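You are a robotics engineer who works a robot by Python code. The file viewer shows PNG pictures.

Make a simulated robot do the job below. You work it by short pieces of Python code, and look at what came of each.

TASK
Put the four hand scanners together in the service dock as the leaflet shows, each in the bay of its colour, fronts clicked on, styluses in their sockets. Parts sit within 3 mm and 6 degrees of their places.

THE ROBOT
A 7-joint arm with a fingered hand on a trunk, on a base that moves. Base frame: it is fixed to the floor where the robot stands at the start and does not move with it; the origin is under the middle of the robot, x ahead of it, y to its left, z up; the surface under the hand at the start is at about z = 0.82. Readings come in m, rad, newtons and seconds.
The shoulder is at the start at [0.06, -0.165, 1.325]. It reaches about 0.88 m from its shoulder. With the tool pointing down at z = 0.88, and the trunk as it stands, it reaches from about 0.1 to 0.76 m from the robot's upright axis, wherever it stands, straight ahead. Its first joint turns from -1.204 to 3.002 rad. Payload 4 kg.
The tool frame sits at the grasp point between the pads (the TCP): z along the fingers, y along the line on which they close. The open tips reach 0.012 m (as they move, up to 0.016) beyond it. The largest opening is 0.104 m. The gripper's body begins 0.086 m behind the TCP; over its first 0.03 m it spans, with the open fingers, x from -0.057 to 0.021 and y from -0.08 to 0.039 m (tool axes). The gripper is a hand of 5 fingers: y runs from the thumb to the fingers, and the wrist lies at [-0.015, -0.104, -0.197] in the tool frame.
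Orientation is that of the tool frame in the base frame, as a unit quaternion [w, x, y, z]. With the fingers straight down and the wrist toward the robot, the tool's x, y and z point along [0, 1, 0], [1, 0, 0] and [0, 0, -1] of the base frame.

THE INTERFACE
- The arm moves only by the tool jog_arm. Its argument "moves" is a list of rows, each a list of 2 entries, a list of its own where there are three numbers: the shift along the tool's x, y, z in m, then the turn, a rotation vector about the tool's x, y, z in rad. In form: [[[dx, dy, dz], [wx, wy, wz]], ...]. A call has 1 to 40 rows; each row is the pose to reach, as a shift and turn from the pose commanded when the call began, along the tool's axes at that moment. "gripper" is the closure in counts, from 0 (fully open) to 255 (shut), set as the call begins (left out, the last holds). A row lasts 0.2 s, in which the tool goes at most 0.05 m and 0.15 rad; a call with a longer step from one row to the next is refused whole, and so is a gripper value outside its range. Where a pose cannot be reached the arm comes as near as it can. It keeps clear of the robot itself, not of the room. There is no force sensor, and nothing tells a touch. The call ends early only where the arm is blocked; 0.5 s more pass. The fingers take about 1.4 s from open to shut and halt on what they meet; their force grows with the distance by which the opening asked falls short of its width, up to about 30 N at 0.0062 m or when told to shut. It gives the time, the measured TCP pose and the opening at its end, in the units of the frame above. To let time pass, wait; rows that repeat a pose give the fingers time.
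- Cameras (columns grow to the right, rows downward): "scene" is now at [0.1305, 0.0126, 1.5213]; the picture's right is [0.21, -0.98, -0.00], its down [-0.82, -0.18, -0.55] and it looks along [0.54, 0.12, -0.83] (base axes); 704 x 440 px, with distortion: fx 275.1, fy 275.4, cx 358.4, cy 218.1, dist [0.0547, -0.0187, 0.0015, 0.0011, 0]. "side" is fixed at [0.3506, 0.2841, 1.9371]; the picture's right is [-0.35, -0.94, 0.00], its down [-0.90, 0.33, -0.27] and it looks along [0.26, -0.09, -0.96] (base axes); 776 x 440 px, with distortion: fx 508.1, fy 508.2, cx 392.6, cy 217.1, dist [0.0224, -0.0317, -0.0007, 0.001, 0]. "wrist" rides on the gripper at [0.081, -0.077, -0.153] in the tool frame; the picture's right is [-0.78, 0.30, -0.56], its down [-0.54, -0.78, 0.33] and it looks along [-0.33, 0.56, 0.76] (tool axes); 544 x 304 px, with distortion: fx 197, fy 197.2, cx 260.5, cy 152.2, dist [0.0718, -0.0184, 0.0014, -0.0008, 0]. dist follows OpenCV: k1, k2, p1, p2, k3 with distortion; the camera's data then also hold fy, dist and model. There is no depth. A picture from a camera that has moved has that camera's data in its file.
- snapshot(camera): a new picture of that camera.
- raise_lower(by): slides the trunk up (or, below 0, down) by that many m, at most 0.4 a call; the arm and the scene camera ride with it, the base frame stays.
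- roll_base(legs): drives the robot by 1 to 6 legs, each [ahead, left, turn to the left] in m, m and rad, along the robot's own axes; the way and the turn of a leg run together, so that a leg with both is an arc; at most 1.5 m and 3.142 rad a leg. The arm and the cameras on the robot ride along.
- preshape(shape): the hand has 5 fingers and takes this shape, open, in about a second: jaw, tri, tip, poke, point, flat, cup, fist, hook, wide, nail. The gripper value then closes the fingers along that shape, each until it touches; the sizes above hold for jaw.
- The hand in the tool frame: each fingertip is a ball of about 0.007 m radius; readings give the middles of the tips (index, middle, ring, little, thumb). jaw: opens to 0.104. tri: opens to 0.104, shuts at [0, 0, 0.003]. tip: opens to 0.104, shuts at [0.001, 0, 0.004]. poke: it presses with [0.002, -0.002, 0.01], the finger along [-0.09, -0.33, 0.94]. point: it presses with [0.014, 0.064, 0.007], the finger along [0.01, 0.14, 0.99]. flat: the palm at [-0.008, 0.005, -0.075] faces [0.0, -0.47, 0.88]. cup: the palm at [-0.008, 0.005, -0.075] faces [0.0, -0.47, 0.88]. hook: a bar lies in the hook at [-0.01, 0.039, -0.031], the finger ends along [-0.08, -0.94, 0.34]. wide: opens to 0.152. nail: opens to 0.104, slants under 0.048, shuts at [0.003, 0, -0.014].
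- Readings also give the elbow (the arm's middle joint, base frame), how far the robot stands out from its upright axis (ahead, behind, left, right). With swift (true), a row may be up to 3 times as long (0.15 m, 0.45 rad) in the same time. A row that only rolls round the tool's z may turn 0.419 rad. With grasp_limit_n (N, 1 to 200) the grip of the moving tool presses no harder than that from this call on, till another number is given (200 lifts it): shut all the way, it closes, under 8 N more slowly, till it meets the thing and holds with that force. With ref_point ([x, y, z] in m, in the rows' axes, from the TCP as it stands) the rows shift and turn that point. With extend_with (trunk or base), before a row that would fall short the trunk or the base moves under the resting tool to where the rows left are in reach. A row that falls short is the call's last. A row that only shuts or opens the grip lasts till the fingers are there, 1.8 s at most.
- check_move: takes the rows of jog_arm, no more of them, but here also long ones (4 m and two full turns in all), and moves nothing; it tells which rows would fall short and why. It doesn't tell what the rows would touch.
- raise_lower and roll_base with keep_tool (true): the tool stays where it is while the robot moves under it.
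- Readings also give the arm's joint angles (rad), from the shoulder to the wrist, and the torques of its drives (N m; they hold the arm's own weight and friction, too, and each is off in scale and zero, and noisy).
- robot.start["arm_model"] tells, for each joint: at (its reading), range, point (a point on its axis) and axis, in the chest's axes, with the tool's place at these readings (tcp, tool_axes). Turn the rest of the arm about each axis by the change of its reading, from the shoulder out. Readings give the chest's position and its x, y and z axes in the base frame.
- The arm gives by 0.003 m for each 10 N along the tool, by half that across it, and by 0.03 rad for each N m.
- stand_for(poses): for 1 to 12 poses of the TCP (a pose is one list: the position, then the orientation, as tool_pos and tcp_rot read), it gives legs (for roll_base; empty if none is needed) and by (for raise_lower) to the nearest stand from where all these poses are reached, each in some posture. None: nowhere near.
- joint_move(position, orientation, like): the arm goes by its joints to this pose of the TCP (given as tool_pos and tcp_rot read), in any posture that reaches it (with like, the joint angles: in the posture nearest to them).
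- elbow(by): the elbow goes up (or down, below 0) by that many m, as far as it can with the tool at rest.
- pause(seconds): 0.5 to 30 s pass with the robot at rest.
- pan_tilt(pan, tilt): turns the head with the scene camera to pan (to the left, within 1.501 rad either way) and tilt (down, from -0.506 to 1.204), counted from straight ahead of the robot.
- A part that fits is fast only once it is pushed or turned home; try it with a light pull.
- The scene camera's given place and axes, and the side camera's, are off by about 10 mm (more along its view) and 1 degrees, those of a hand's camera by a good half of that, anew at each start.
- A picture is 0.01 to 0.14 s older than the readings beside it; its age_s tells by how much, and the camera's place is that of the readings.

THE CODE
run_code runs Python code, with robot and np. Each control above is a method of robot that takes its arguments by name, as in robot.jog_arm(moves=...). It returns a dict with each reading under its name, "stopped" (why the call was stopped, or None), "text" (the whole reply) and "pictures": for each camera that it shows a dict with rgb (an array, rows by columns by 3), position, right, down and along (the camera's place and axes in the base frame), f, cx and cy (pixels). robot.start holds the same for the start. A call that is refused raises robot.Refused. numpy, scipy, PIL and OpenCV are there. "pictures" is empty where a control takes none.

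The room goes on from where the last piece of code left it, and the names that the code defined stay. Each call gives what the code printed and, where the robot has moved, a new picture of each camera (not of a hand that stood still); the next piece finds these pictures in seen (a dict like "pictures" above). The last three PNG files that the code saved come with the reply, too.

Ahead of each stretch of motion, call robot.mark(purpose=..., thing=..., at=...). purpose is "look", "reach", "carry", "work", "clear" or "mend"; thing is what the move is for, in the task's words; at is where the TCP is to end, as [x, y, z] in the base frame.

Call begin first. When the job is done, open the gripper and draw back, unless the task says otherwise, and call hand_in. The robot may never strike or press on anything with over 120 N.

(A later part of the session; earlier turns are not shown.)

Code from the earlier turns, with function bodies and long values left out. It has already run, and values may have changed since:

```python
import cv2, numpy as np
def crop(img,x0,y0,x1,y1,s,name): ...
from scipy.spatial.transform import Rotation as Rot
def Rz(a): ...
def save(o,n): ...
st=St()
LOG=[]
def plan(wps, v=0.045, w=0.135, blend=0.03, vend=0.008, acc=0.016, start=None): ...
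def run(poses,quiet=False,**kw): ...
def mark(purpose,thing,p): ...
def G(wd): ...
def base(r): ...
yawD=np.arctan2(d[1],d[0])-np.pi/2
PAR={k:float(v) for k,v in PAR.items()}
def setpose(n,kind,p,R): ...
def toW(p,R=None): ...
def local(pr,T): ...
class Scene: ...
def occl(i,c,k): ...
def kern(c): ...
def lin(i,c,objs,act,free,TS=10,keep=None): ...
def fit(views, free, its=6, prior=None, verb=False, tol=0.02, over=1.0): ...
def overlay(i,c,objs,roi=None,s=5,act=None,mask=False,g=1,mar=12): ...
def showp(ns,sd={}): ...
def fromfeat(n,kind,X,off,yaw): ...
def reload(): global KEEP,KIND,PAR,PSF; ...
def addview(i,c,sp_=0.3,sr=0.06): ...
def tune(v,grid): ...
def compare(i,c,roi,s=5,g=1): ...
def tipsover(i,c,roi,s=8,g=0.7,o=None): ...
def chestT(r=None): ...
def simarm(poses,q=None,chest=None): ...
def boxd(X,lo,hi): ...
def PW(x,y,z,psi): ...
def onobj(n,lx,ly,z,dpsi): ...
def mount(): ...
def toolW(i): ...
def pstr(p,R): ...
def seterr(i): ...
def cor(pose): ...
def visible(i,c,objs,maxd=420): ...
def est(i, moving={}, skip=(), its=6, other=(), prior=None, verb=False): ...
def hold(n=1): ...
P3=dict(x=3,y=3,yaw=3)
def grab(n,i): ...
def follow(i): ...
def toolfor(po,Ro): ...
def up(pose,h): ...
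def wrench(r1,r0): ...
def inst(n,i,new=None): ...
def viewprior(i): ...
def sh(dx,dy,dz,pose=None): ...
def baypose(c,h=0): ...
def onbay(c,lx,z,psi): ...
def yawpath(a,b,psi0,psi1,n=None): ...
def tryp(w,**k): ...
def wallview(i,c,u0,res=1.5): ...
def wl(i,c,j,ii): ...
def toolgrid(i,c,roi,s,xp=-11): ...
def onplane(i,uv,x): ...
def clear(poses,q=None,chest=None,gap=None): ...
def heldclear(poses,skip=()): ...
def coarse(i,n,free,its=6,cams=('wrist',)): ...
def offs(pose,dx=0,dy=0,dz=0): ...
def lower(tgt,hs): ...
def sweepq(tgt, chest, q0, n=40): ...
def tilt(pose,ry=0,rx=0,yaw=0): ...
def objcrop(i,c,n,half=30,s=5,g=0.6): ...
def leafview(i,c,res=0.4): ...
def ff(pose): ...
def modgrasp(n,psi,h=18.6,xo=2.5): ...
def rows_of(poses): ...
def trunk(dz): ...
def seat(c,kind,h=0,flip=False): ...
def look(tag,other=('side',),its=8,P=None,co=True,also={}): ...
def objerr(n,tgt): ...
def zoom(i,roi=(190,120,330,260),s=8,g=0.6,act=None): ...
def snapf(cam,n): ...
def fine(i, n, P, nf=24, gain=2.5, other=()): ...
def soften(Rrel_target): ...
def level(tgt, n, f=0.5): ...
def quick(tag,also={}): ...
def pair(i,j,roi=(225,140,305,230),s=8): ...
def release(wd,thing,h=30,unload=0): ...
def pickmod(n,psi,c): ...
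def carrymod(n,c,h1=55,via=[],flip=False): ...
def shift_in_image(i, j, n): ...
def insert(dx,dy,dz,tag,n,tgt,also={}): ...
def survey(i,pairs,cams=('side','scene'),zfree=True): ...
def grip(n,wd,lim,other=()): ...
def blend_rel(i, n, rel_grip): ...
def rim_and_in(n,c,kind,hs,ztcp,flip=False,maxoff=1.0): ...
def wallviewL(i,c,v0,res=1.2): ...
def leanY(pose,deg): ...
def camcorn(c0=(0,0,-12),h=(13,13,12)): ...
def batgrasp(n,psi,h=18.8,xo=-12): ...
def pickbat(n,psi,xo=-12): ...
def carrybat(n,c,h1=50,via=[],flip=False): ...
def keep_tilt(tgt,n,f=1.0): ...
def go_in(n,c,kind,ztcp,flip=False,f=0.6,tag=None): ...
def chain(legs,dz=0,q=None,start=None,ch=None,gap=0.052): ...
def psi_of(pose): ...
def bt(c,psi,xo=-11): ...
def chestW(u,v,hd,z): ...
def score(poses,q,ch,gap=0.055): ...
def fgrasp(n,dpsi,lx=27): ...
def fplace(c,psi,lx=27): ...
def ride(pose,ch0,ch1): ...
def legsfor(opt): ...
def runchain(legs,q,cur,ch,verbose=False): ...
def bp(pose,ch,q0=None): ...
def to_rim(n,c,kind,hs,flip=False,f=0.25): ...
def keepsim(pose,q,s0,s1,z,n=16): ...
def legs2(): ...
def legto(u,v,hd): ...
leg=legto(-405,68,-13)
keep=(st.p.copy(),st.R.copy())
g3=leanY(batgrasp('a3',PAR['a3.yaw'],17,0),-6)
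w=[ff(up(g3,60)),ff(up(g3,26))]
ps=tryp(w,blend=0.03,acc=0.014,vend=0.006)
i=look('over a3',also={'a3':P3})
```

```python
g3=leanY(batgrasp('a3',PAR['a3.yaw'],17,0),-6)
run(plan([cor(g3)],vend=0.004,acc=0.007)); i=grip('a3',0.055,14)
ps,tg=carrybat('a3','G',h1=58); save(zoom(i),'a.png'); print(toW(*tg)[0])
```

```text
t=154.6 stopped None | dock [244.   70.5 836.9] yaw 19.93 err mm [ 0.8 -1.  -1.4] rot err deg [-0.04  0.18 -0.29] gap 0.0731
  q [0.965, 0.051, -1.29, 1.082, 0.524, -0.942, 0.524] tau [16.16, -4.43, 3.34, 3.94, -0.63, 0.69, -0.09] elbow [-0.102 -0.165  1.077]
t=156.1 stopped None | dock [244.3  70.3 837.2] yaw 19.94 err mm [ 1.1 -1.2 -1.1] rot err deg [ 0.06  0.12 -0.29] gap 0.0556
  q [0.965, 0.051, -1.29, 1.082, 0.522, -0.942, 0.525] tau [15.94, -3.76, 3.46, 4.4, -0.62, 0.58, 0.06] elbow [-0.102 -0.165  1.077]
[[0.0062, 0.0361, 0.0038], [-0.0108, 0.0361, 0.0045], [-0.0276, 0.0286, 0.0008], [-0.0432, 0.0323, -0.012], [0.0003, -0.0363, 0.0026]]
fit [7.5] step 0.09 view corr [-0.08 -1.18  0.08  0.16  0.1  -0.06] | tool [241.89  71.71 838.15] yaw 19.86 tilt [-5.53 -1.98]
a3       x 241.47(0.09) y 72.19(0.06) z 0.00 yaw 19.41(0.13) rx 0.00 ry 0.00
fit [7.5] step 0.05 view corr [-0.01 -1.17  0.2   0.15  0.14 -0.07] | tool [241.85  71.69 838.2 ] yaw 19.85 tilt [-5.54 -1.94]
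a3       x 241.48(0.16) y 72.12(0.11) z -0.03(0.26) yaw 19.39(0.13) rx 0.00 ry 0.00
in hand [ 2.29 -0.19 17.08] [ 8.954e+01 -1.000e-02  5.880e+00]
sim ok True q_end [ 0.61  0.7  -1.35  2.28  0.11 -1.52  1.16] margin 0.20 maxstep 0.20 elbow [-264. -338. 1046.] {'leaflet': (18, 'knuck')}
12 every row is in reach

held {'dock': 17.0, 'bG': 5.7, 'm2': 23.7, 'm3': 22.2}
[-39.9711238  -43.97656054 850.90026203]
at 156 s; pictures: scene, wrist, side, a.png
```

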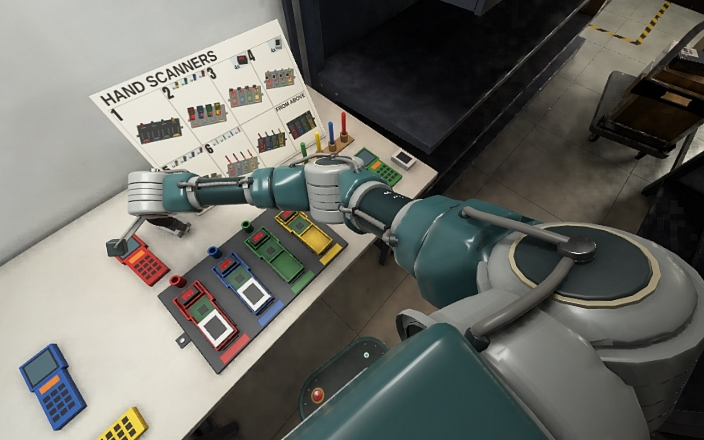

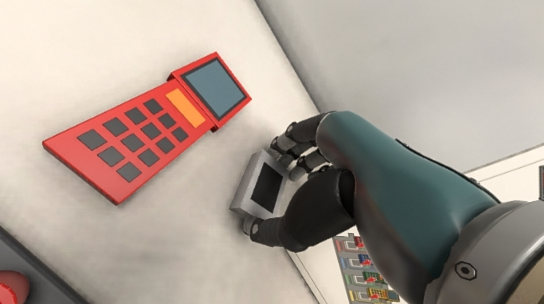

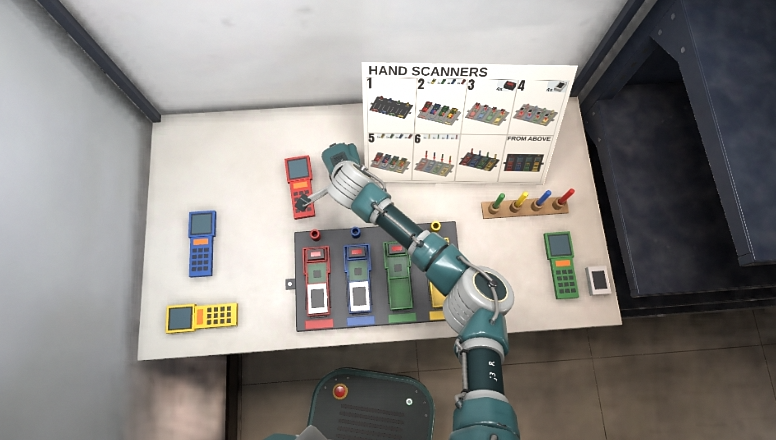

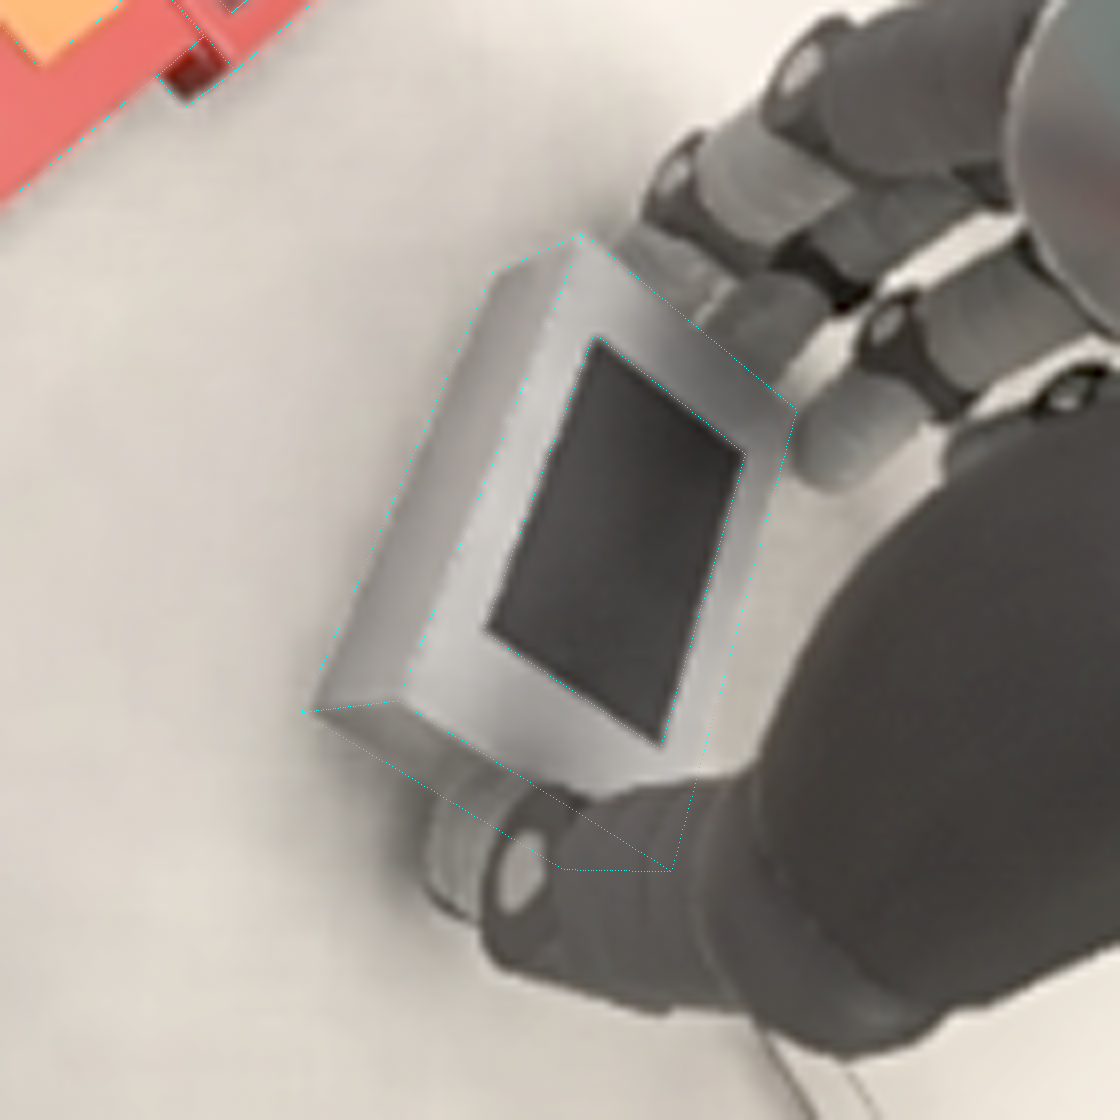

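```python
mark('carry','battery',tg[0]); run(ps); i=look('over bat G'); objerr('a3',seat('G','bat')); print(st.r['fingertips']); save(zoom(i),'a.png')
```

```text
t=159.0 stopped None | dock [-40.2 -46.9 868. ] yaw 0.81 err mm [-1.2 -1.8 -0.7] rot err deg [-0.36  0.04 -0.14] gap 0.0564
  q [0.621, 0.686, -1.37, 2.269, 0.105, -1.538, 1.169] tau [8.09, 1.34, 3.23, 4.9, -0.94, 0.19, 0.01] elbow [-0.262 -0.338  1.048]
fit [9.5] step 0.03 view corr [ 0.69  0.01  2.61 -0.15  0.16  0.15] | tool [-40.09 -45.45 868.66] yaw 0.72 tilt [-6.29  0.19]
fit [8.9, 0.0] step 0.02 view corr [ 0.6  -0.06  2.51 -0.13  0.12  0.16] | tool [-40.07 -45.46 868.59] yaw 0.73 tilt [-6.27  0.15]
a3       x -40.44(0.23) y -47.38(0.18) z 28.73(0.30) yaw 1.03(0.18) rx -3.24(0.19) ry -0.57(0.27)
in hand [ 0.16 -0.32 18.95] [90.21 -0.83  3.04]
arm err [-1.1  -0.4  -0.09] [-0.41  0.17 -0.21]
a3 off target [ 0.15 -4.01 16.27] rot xyz [-3.23 -0.61  0.53]
[[0.0063, 0.0351, 0.0038], [-0.0108, 0.0351, 0.0041], [-0.0276, 0.0286, 0.0008], [-0.0424, 0.0308, -0.0128], [-0.0004, -0.0383, 0.0033]]
at 159 s; pictures: scene, wrist, side, a.png
```

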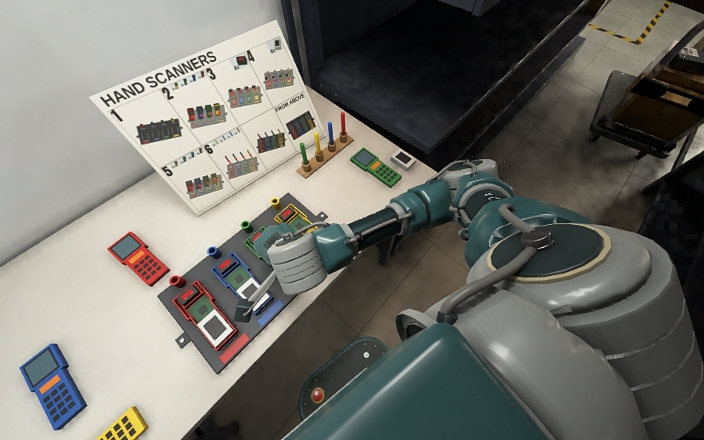

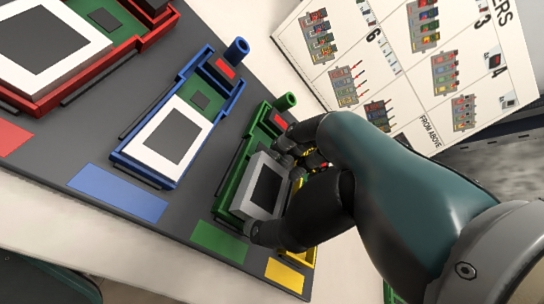

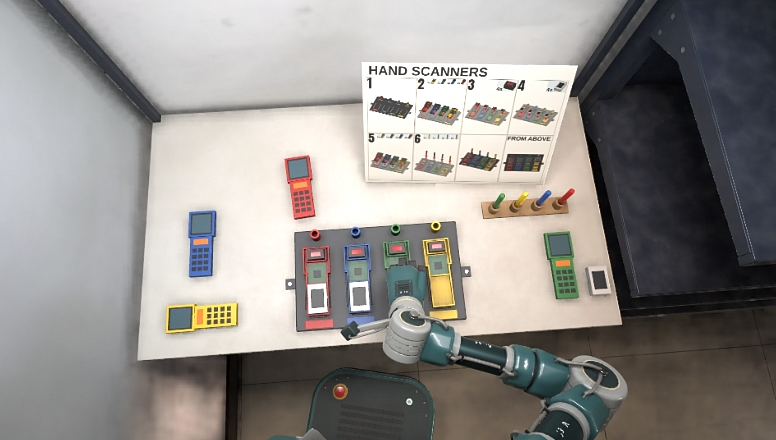

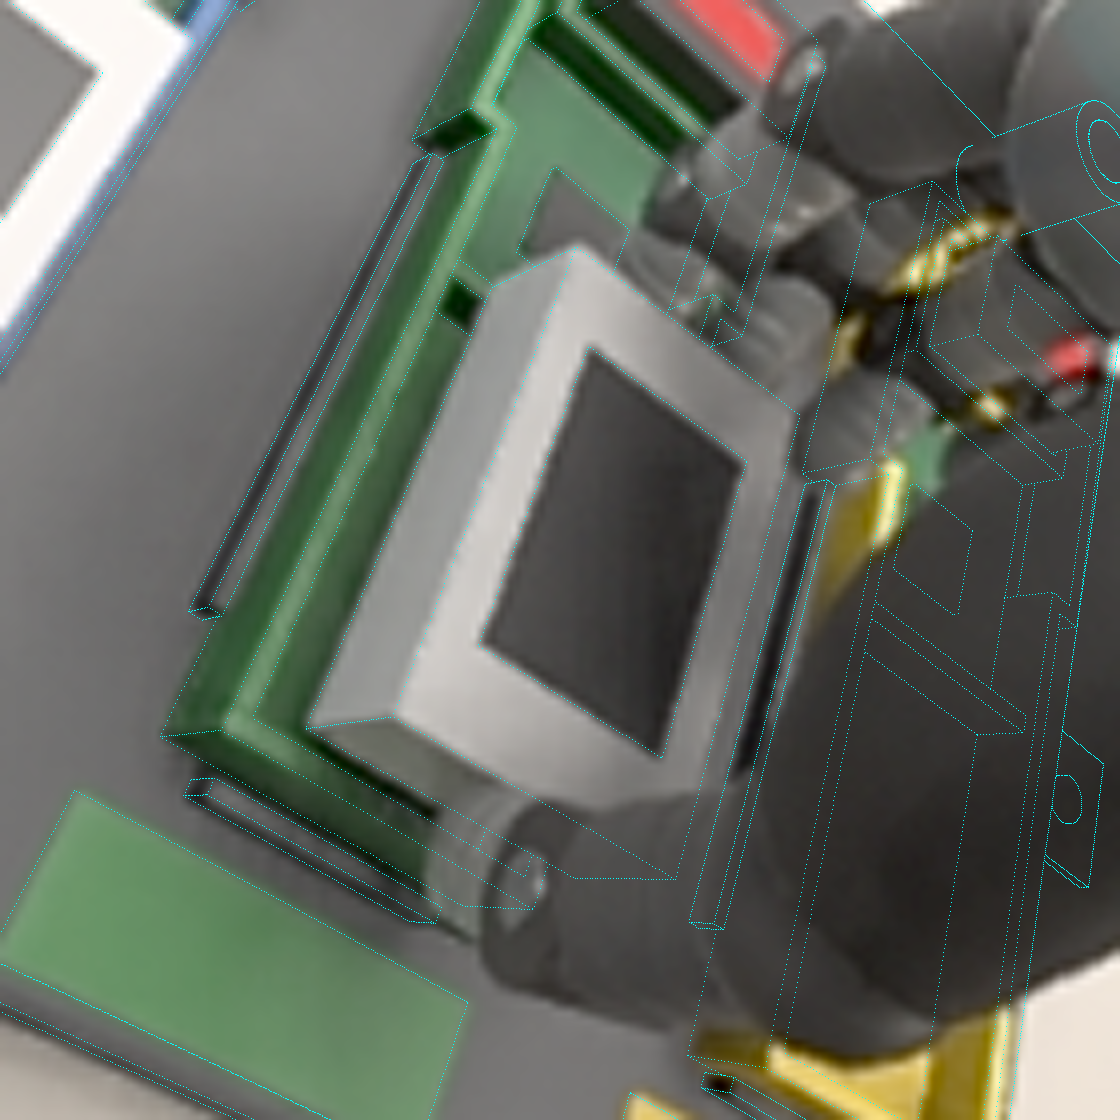

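```python
relA=st.rel
st.rel0=(np.array([1.4,-1.2,17.4]),st.rel[1])
for P in (dict(x=3,y=3,z=3,yaw=2,rx=3,ry=2),dict(x=0.5,y=0.4,z=0.3,yaw=2,rx=3,ry=1)):
    o=fine(i,'a3',P,nf=24,gain=1.0); objerr('a3',seat('G','bat'))
save(o,'a.png'); save(pair(i-1,i),'b.png')
```

```text
[5.4]
a3       x -40.40(0.22) y -47.36(0.18) z 28.73(0.28) yaw 1.09(0.17) rx -3.22(0.18) ry -0.61(0.25)
in hand [ 0.18 -0.29 18.95] [90.26 -0.87  3.06]
a3 off target [ 0.18 -3.99 16.27] rot xyz [-3.21 -0.65  0.59]
[5.7]
a3       x -41.05(0.16) y -46.77(0.13) z 29.73(0.19) yaw 0.84(0.15) rx -3.24(0.19) ry -0.13(0.21)
in hand [ 0.67 -0.93 17.9 ] [90.06 -0.37  3.04]
a3 off target [-0.46 -3.39 17.27] rot xyz [-3.24 -0.17  0.35]
at 159 s; pictures: a.png, b.png
```

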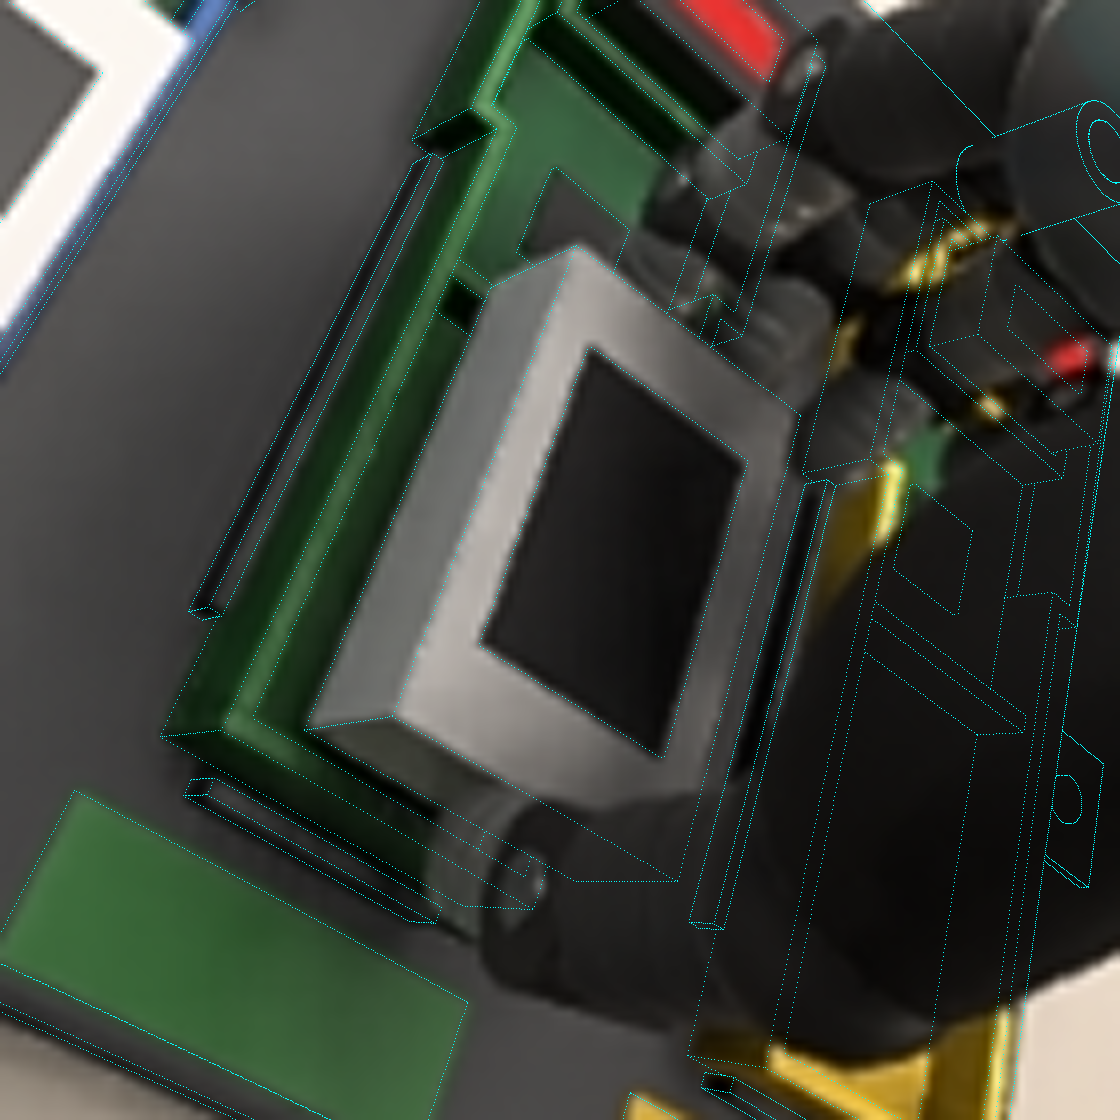

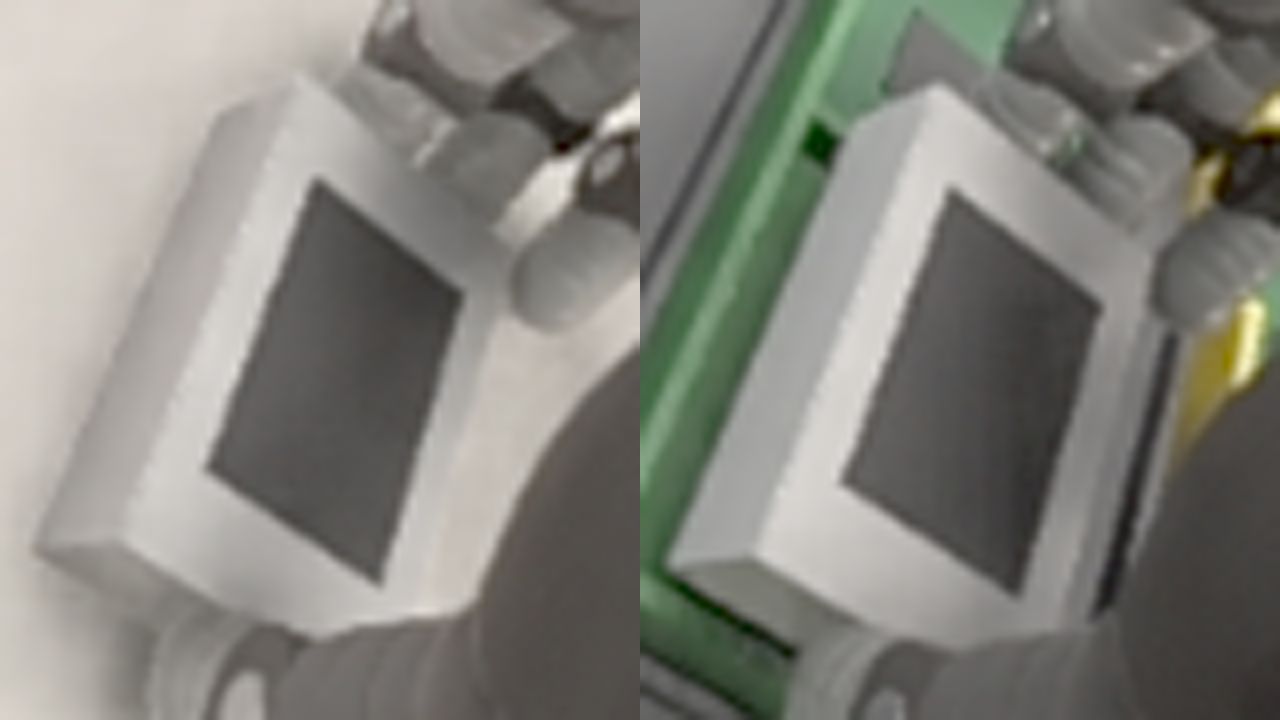

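```python
def to_rim(n,c,kind,hs,flip=False,f=0.25,P=dict(x=0.5,y=0.5,z=0.3,yaw=2,rx=2,ry=1)):
    tgt=seat(c,kind,flip=flip); run(lower(keep_tilt(tgt,n,f),hs)); j=len(LOG)-1
    i=quick('rim %s %s'%(kind,c)); shift_in_image(j,i,n); st.rel0=st.rel; o=fine(i,n,P,nf=12,gain=1.0); objerr(n,tgt); print(st.r['fingertips']); save(zoom(i),'a.png'); return i
i=to_rim('a3','G','bat',[16.5,14.5,13.2])
```

```text
t=160.1 stopped None | dock [-39.  -43.9 863.9] yaw 0.26 err mm [-0.6 -1.5 -0.7] rot err deg [-0.08 -0.1  -0.35] gap 0.0564
  q [0.604, 0.7, -1.354, 2.26, 0.112, -1.487, 1.189] tau [8.03, 2.15, 2.93, 4.89, -1.09, 0.41, -0.03] elbow [-0.266 -0.34   1.045]
fit [10.6] step 0.10 view corr [ 0.27  0.44 -0.16 -0.08  0.06  0.13] | tool [-39.25 -42.56 863.95] yaw 0.35 tilt [-3.65  0.17]
arm err [-0.79 -0.12 -0.7 ]
image shift px [0.15 0.15] tool xy [-0.21 -0.05]
[5.5]
a3       x -40.24(0.17) y -42.84(0.12) z 25.01(0.21) yaw 0.65(0.14) rx 0.41(0.19) ry -0.49(0.23)
in hand [ 0.86 -0.93 17.92] [90.26 -0.7   4.05]
a3 off target [ 0.34  0.53 12.55] rot xyz [ 0.41 -0.49  0.17]
[[0.0063, 0.0351, 0.0038], [-0.0108, 0.0351, 0.0041], [-0.0276, 0.0286, 0.0008], [-0.0424, 0.0308, -0.0128], [-0.0004, -0.0383, 0.0033]]
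at 160 s; pictures: scene, wrist, side, a.png
```

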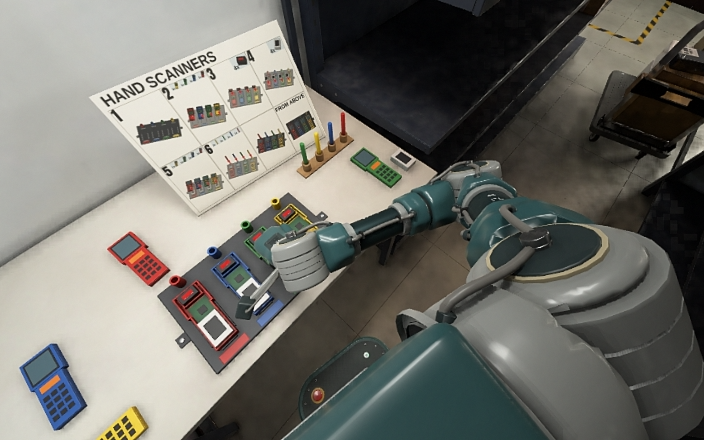

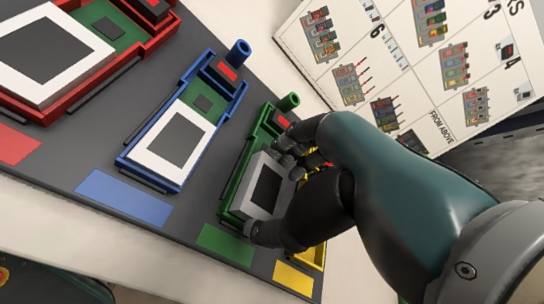

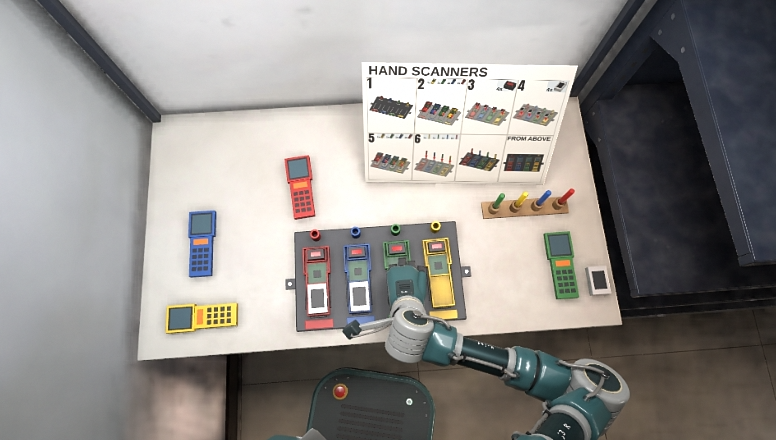

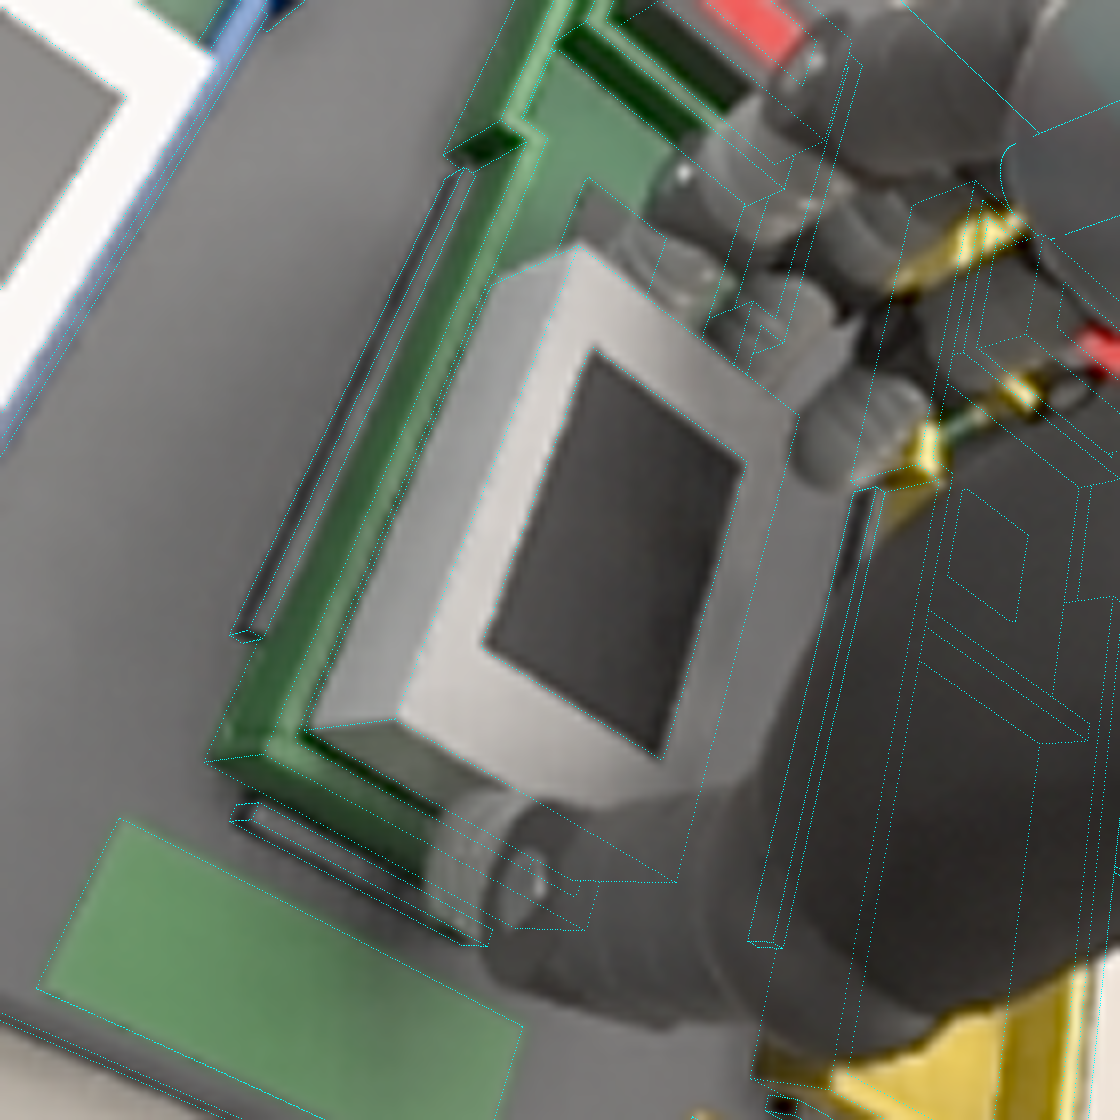

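```python
i=go_in('a3','G','bat',856.6,f=1.0)
```

```text
t=161.4 stopped None | dock [-38.3 -43.8 856.2] yaw 0.26 err mm [ 0.5 -0.8 -1.1] rot err deg [-0.08 -0.1  -0.18] gap 0.0564
  q [0.593, 0.703, -1.36, 2.248, 0.098, -1.468, 1.192] tau [7.87, 2.11, 3.01, 5.05, -1.08, 0.37, -0.01] elbow [-0.269 -0.34   1.047]
fit [9.5] step 0.07 view corr [ 0.23  0.38  0.99 -0.06  0.11 -0.07] | tool [-39.89 -43.2  857.27] yaw 0.37 tilt [-3.65  0.2 ]
arm err [-1.09 -0.24 -0.03]
went down 6.7 of 7.4
image shift px [-0.16 -0.03] tool xy [ 0.18 -0.06]
a3 off target [-0.31 -0.12  5.87] rot xyz [ 0.41 -0.46  0.19]
F [ 0.5 -0.  -0.4] M [0.02 0.02 0.04] | F only [ 0.3  0.  -0.4]
at 161 s; pictures: scene, wrist, side, a.png
```

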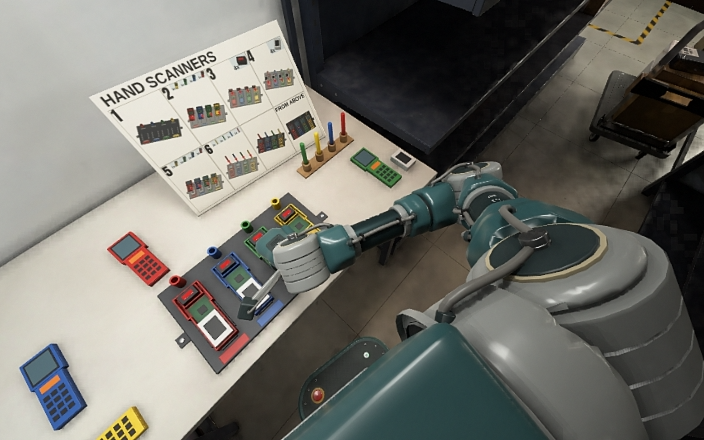

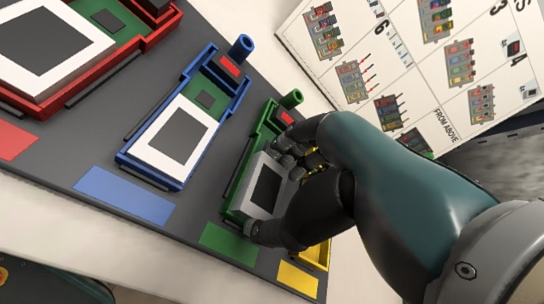

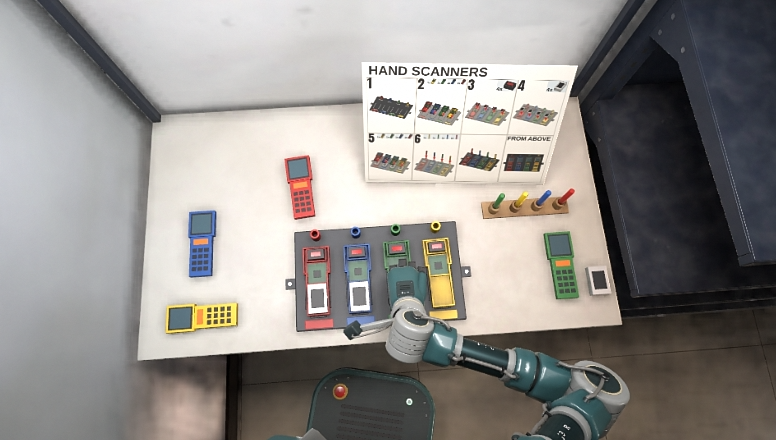

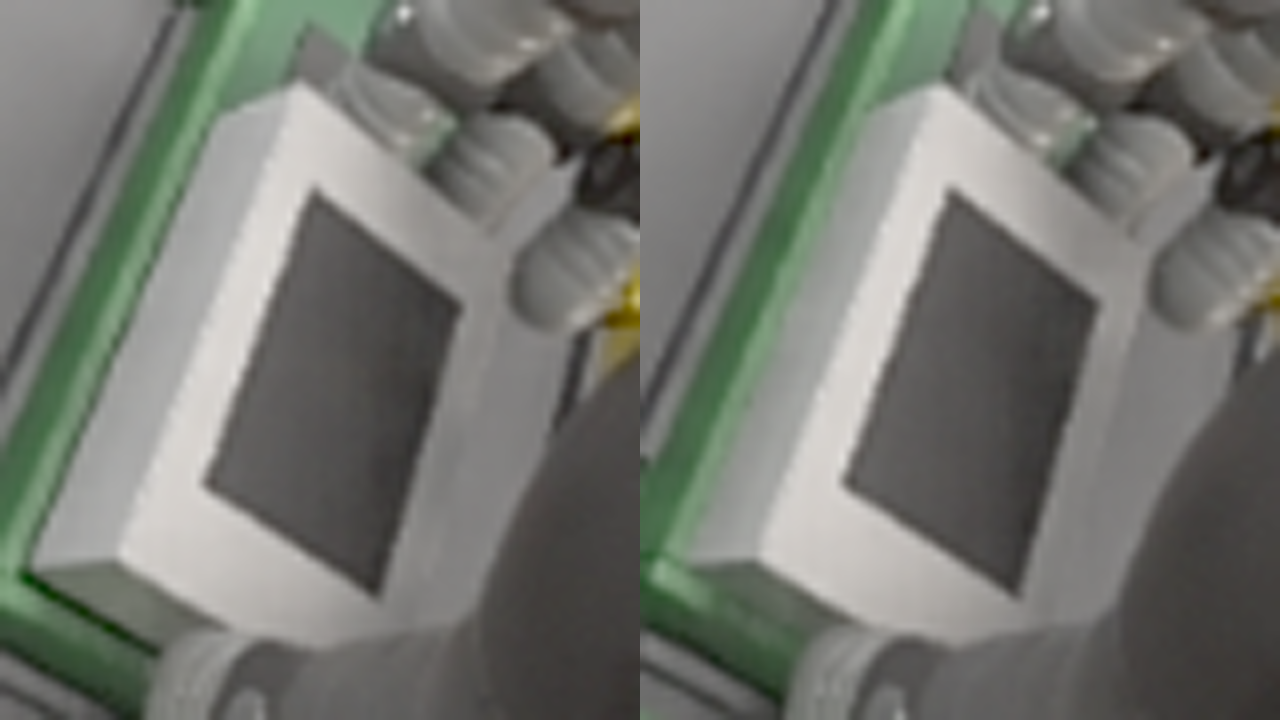

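```python
FF=st.ep.copy()
g4=leanY(batgrasp('a4',PAR['a4.yaw'],17,0),-6); cur=(st.p,st.R)
w=[up(cur,32),ff(up(g4,50)),ff(up(g4,26))]
ps=plan(w,blend=0.03,acc=0.014,vend=0.006); clear(ps+[g4],gap=0.074); ps=tryp(w,blend=0.03,acc=0.014,vend=0.006)
```

```text
sim ok True q_end [ 0.66  1.44 -1.28  1.57  1.28 -0.31  0.04] margin 0.18 maxstep 0.26 elbow [-407. -442. 1222.] {'shelfUp': (57, 'fore'), 'shelfMid': (21, 'fing')}
sim ok True q_end [ 0.69  1.48 -1.26  1.62  1.31 -0.36  0.03] margin 0.18 maxstep 0.26 elbow [-415. -443. 1235.] {'shelfUp': (57, 'fore'), 'shelfMid': (40, 'fing')}
14 every row is in reach
at 161 s; pictures: scene, wrist, side
```

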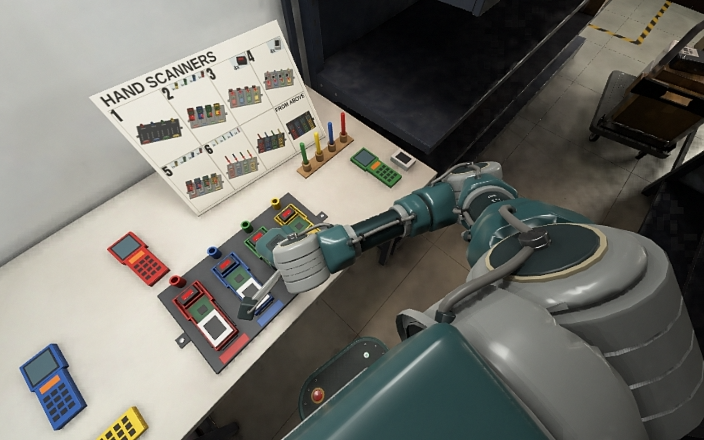

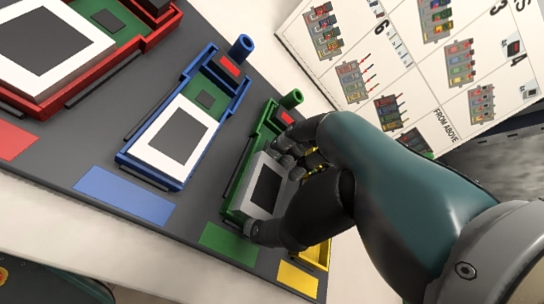

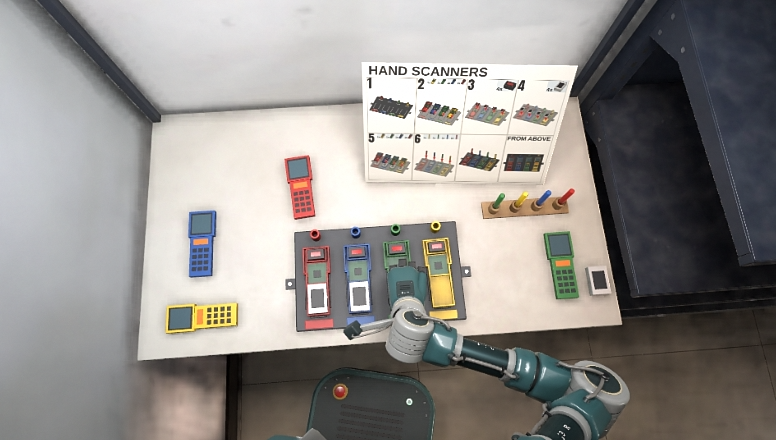

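```python
release(0.074,'battery',unload=0.5)
setpose('a3','bat',*seat('G','bat',1.1))
mark('reach','battery',g4[0]); cur=(st.p,st.R)
run(plan([up(cur,32),ff(up(g4,50)),ff(up(g4,26))],blend=0.03,acc=0.014,vend=0.006))
i=look('over a4',also={'a4':P3,'fG':P3}); save(zoom(i),'a.png')
survey(i,[('a1','B','bat'),('a2','R','bat'),('a3','G','bat'),('m1','R','mod'),('m2','B','mod'),('m3','G','mod'),('m4','Y','mod')])
```

```text
t=166.6 stopped None | dock [ -42.6 -482.9  864.3] yaw 0.23 err mm [-0.4 -0.9  0.3] rot err deg [-0.08  0.09  0.12] gap 0.0734
  q [0.628, 1.487, -1.192, 1.649, 1.253, -0.375, 0.082] tau [6.05, 12.58, 4.97, 0.22, -0.31, 0.79, 0.0] elbow [-0.417 -0.444  1.235]
fit [8.1] step 0.27 view corr [ 0.44  1.2   0.29  0.05  0.29 -0.01] | tool [ -42.41 -480.72  865.43] yaw 0.14 tilt [-6.13  0.35]
a4       x -42.96(0.22) y -482.49(0.26) z 0.00 yaw 0.20(0.16) rx 0.00 ry 0.00
fG       x -1.98(0.16) y -410.66(0.19) z 0.00 yaw 0.10(0.08) rx 0.00 ry 0.00
arm err [-0.15  1.24  1.4 ] [-0.14  0.36  0.03]
[10.4, 8.0]
a1 B [-1.05 -0.57  2.69] yaw -0.20 sd z 0.29
a2 R [ 0.75 -0.48  1.61] yaw 0.62 sd z 0.27
a3 G [-0.36  0.76  2.44] yaw 0.59 sd z 0.32
m1 R [1.02 0.89 1.3 ] yaw 1.62 sd z 0.68
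m2 B [ 0.05 -0.11  1.19] yaw -0.40 sd z 0.76
m3 G [-0.54 -1.07  1.66] yaw 0.70 sd z 0.81
m4 Y [-0.6   0.38  1.94] yaw 0.16 sd z 0.77
at 167 s; pictures: scene, wrist, side, a.png
```

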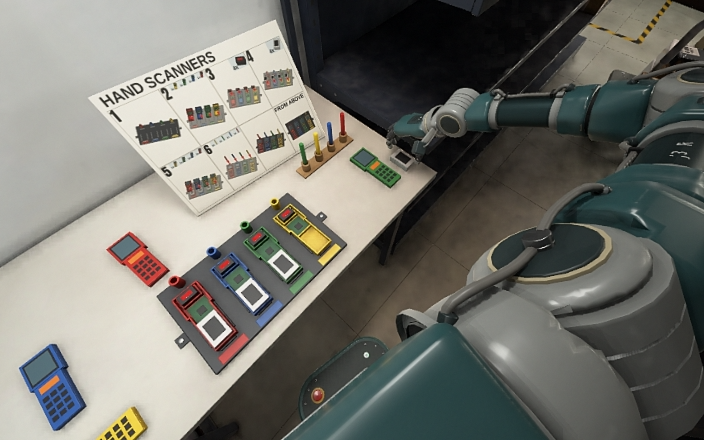

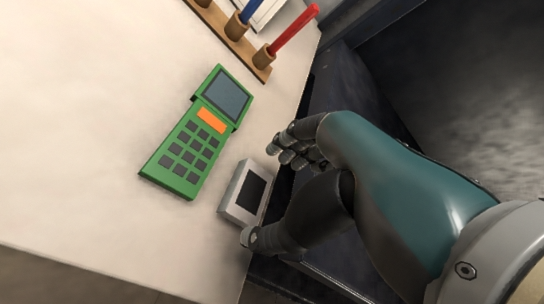

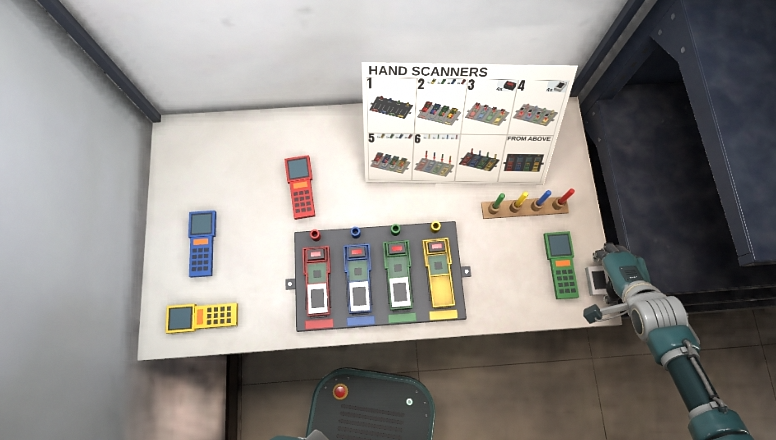

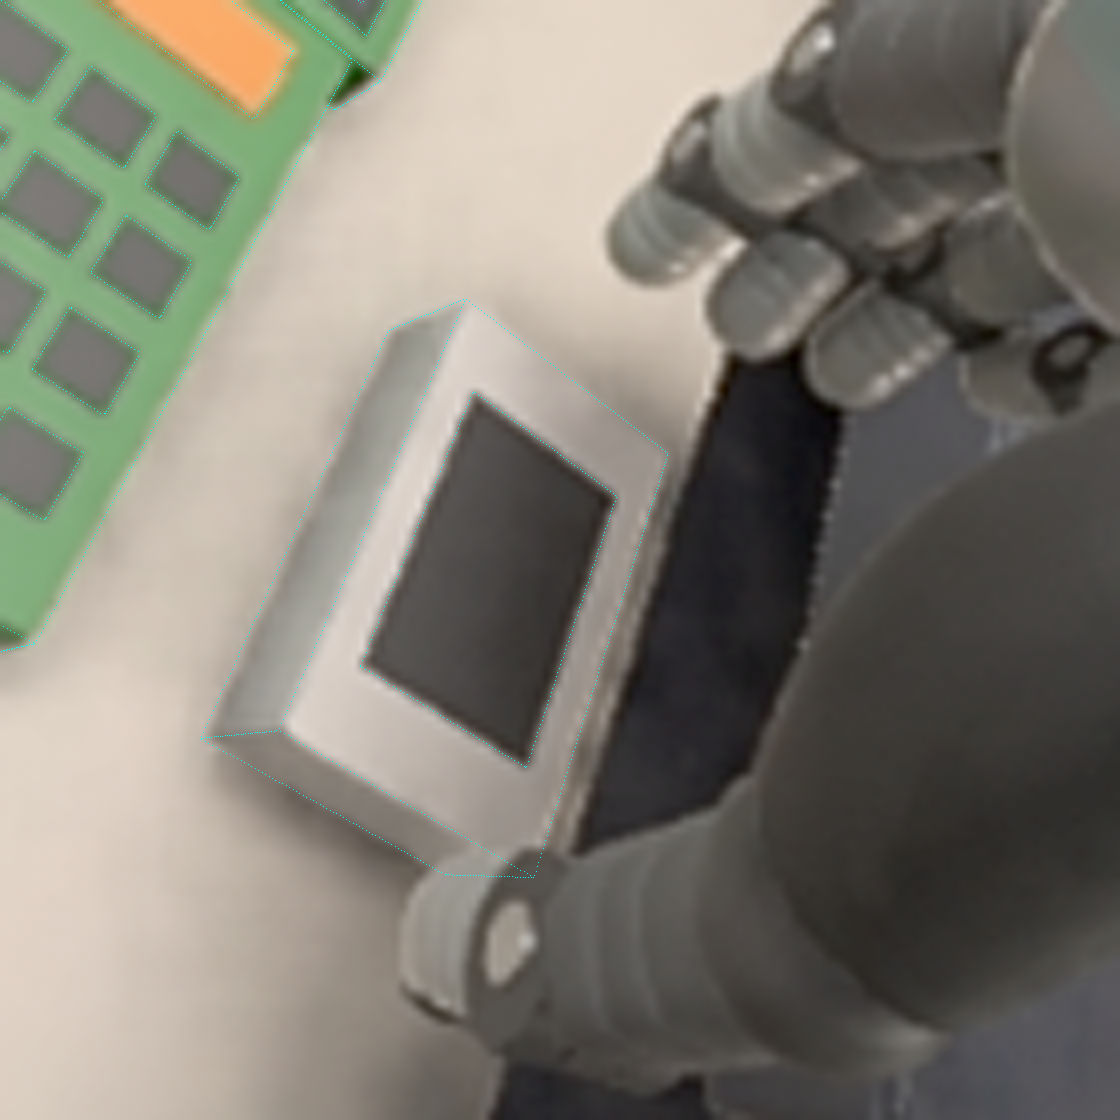

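```python
g4=leanY(batgrasp('a4',PAR['a4.yaw'],17,0),-6)
run(plan([cor(g4)],vend=0.004,acc=0.007)); i=grip('a4',0.055,14)
st.rel0=(st.rel[0]+[-1.0,-0.7,0.6],Rot.from_euler('y',0,degrees=True).as_matrix()@st.rel[1]); st.rel=st.rel0
tg=toolfor(*seat('Y','bat')); cur=(st.p,st.R)
ps=tryp([up(cur,45),ff(up(tg,40)),ff(up(tg,17))],blend=0.025,acc=0.013,vend=0.006); heldclear(ps); save(zoom(i),'a.png'); print(toW(*tg)[0])
```

```text
t=167.7 stopped None | dock [ -44.2 -484.   835.9] yaw 0.10 err mm [-1.4 -0.2 -0.7] rot err deg [-0.31 -0.06 -0.07] gap 0.0734
  q [0.593, 1.443, -1.21, 1.592, 1.232, -0.312, 0.082] tau [6.3, 12.22, 4.69, 0.01, -0.32, 0.87, 0.01] elbow [-0.409 -0.441  1.222]
t=169.0 stopped None | dock [ -44.2 -484.1  835.9] yaw 0.09 err mm [-1.4 -0.4 -0.7] rot err deg [-0.24  0.03 -0.07] gap 0.0561
  q [0.593, 1.443, -1.21, 1.592, 1.232, -0.312, 0.082] tau [7.04, 11.91, 5.1, 0.21, -0.2, 0.87, -0.04] elbow [-0.409 -0.441  1.222]
[[0.0054, 0.0365, 0.0044], [-0.0103, 0.0373, 0.0039], [-0.0269, 0.0318, -0.0002], [-0.0418, 0.0341, -0.0115], [0.0, -0.0352, 0.003]]
fit [7.4] step 0.04 view corr [-0.68  0.07  0.01 -0.05  0.12 -0.01] | tool [ -43.8  -482.6   837.79] yaw 0.13 tilt [-6.09 -0.24]
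a4       x -43.07(0.06) y -482.85(0.07) z 0.00 yaw -0.24(0.13) rx 0.00 ry 0.00
fit [7.4] step 0.02 view corr [-0.64  0.11  0.05 -0.06  0.14 -0.02] | tool [ -43.81 -482.6   837.83] yaw 0.13 tilt [-6.11 -0.22]
a4       x -43.14(0.13) y -482.76(0.16) z 0.17(0.26) yaw -0.25(0.13) rx 0.00 ry 0.00
in hand [ 1.61  0.61 16.58] [89.64  0.25  6.12]
sim ok True q_end [ 0.56  0.97 -1.24  2.29  0.2  -1.27  1.07] margin 0.18 maxstep 0.27 elbow [-324. -395. 1094.] {'shelfUp': (65, 'fore'), 'shelfMid': (27, 'fing')}
13 every row is in reach

held {'dock': 16.2, 'bY': 5.0}
[ -41.88081562 -132.87968725  850.7518763 ]
at 169 s; pictures: scene, wrist, side, a.png
```

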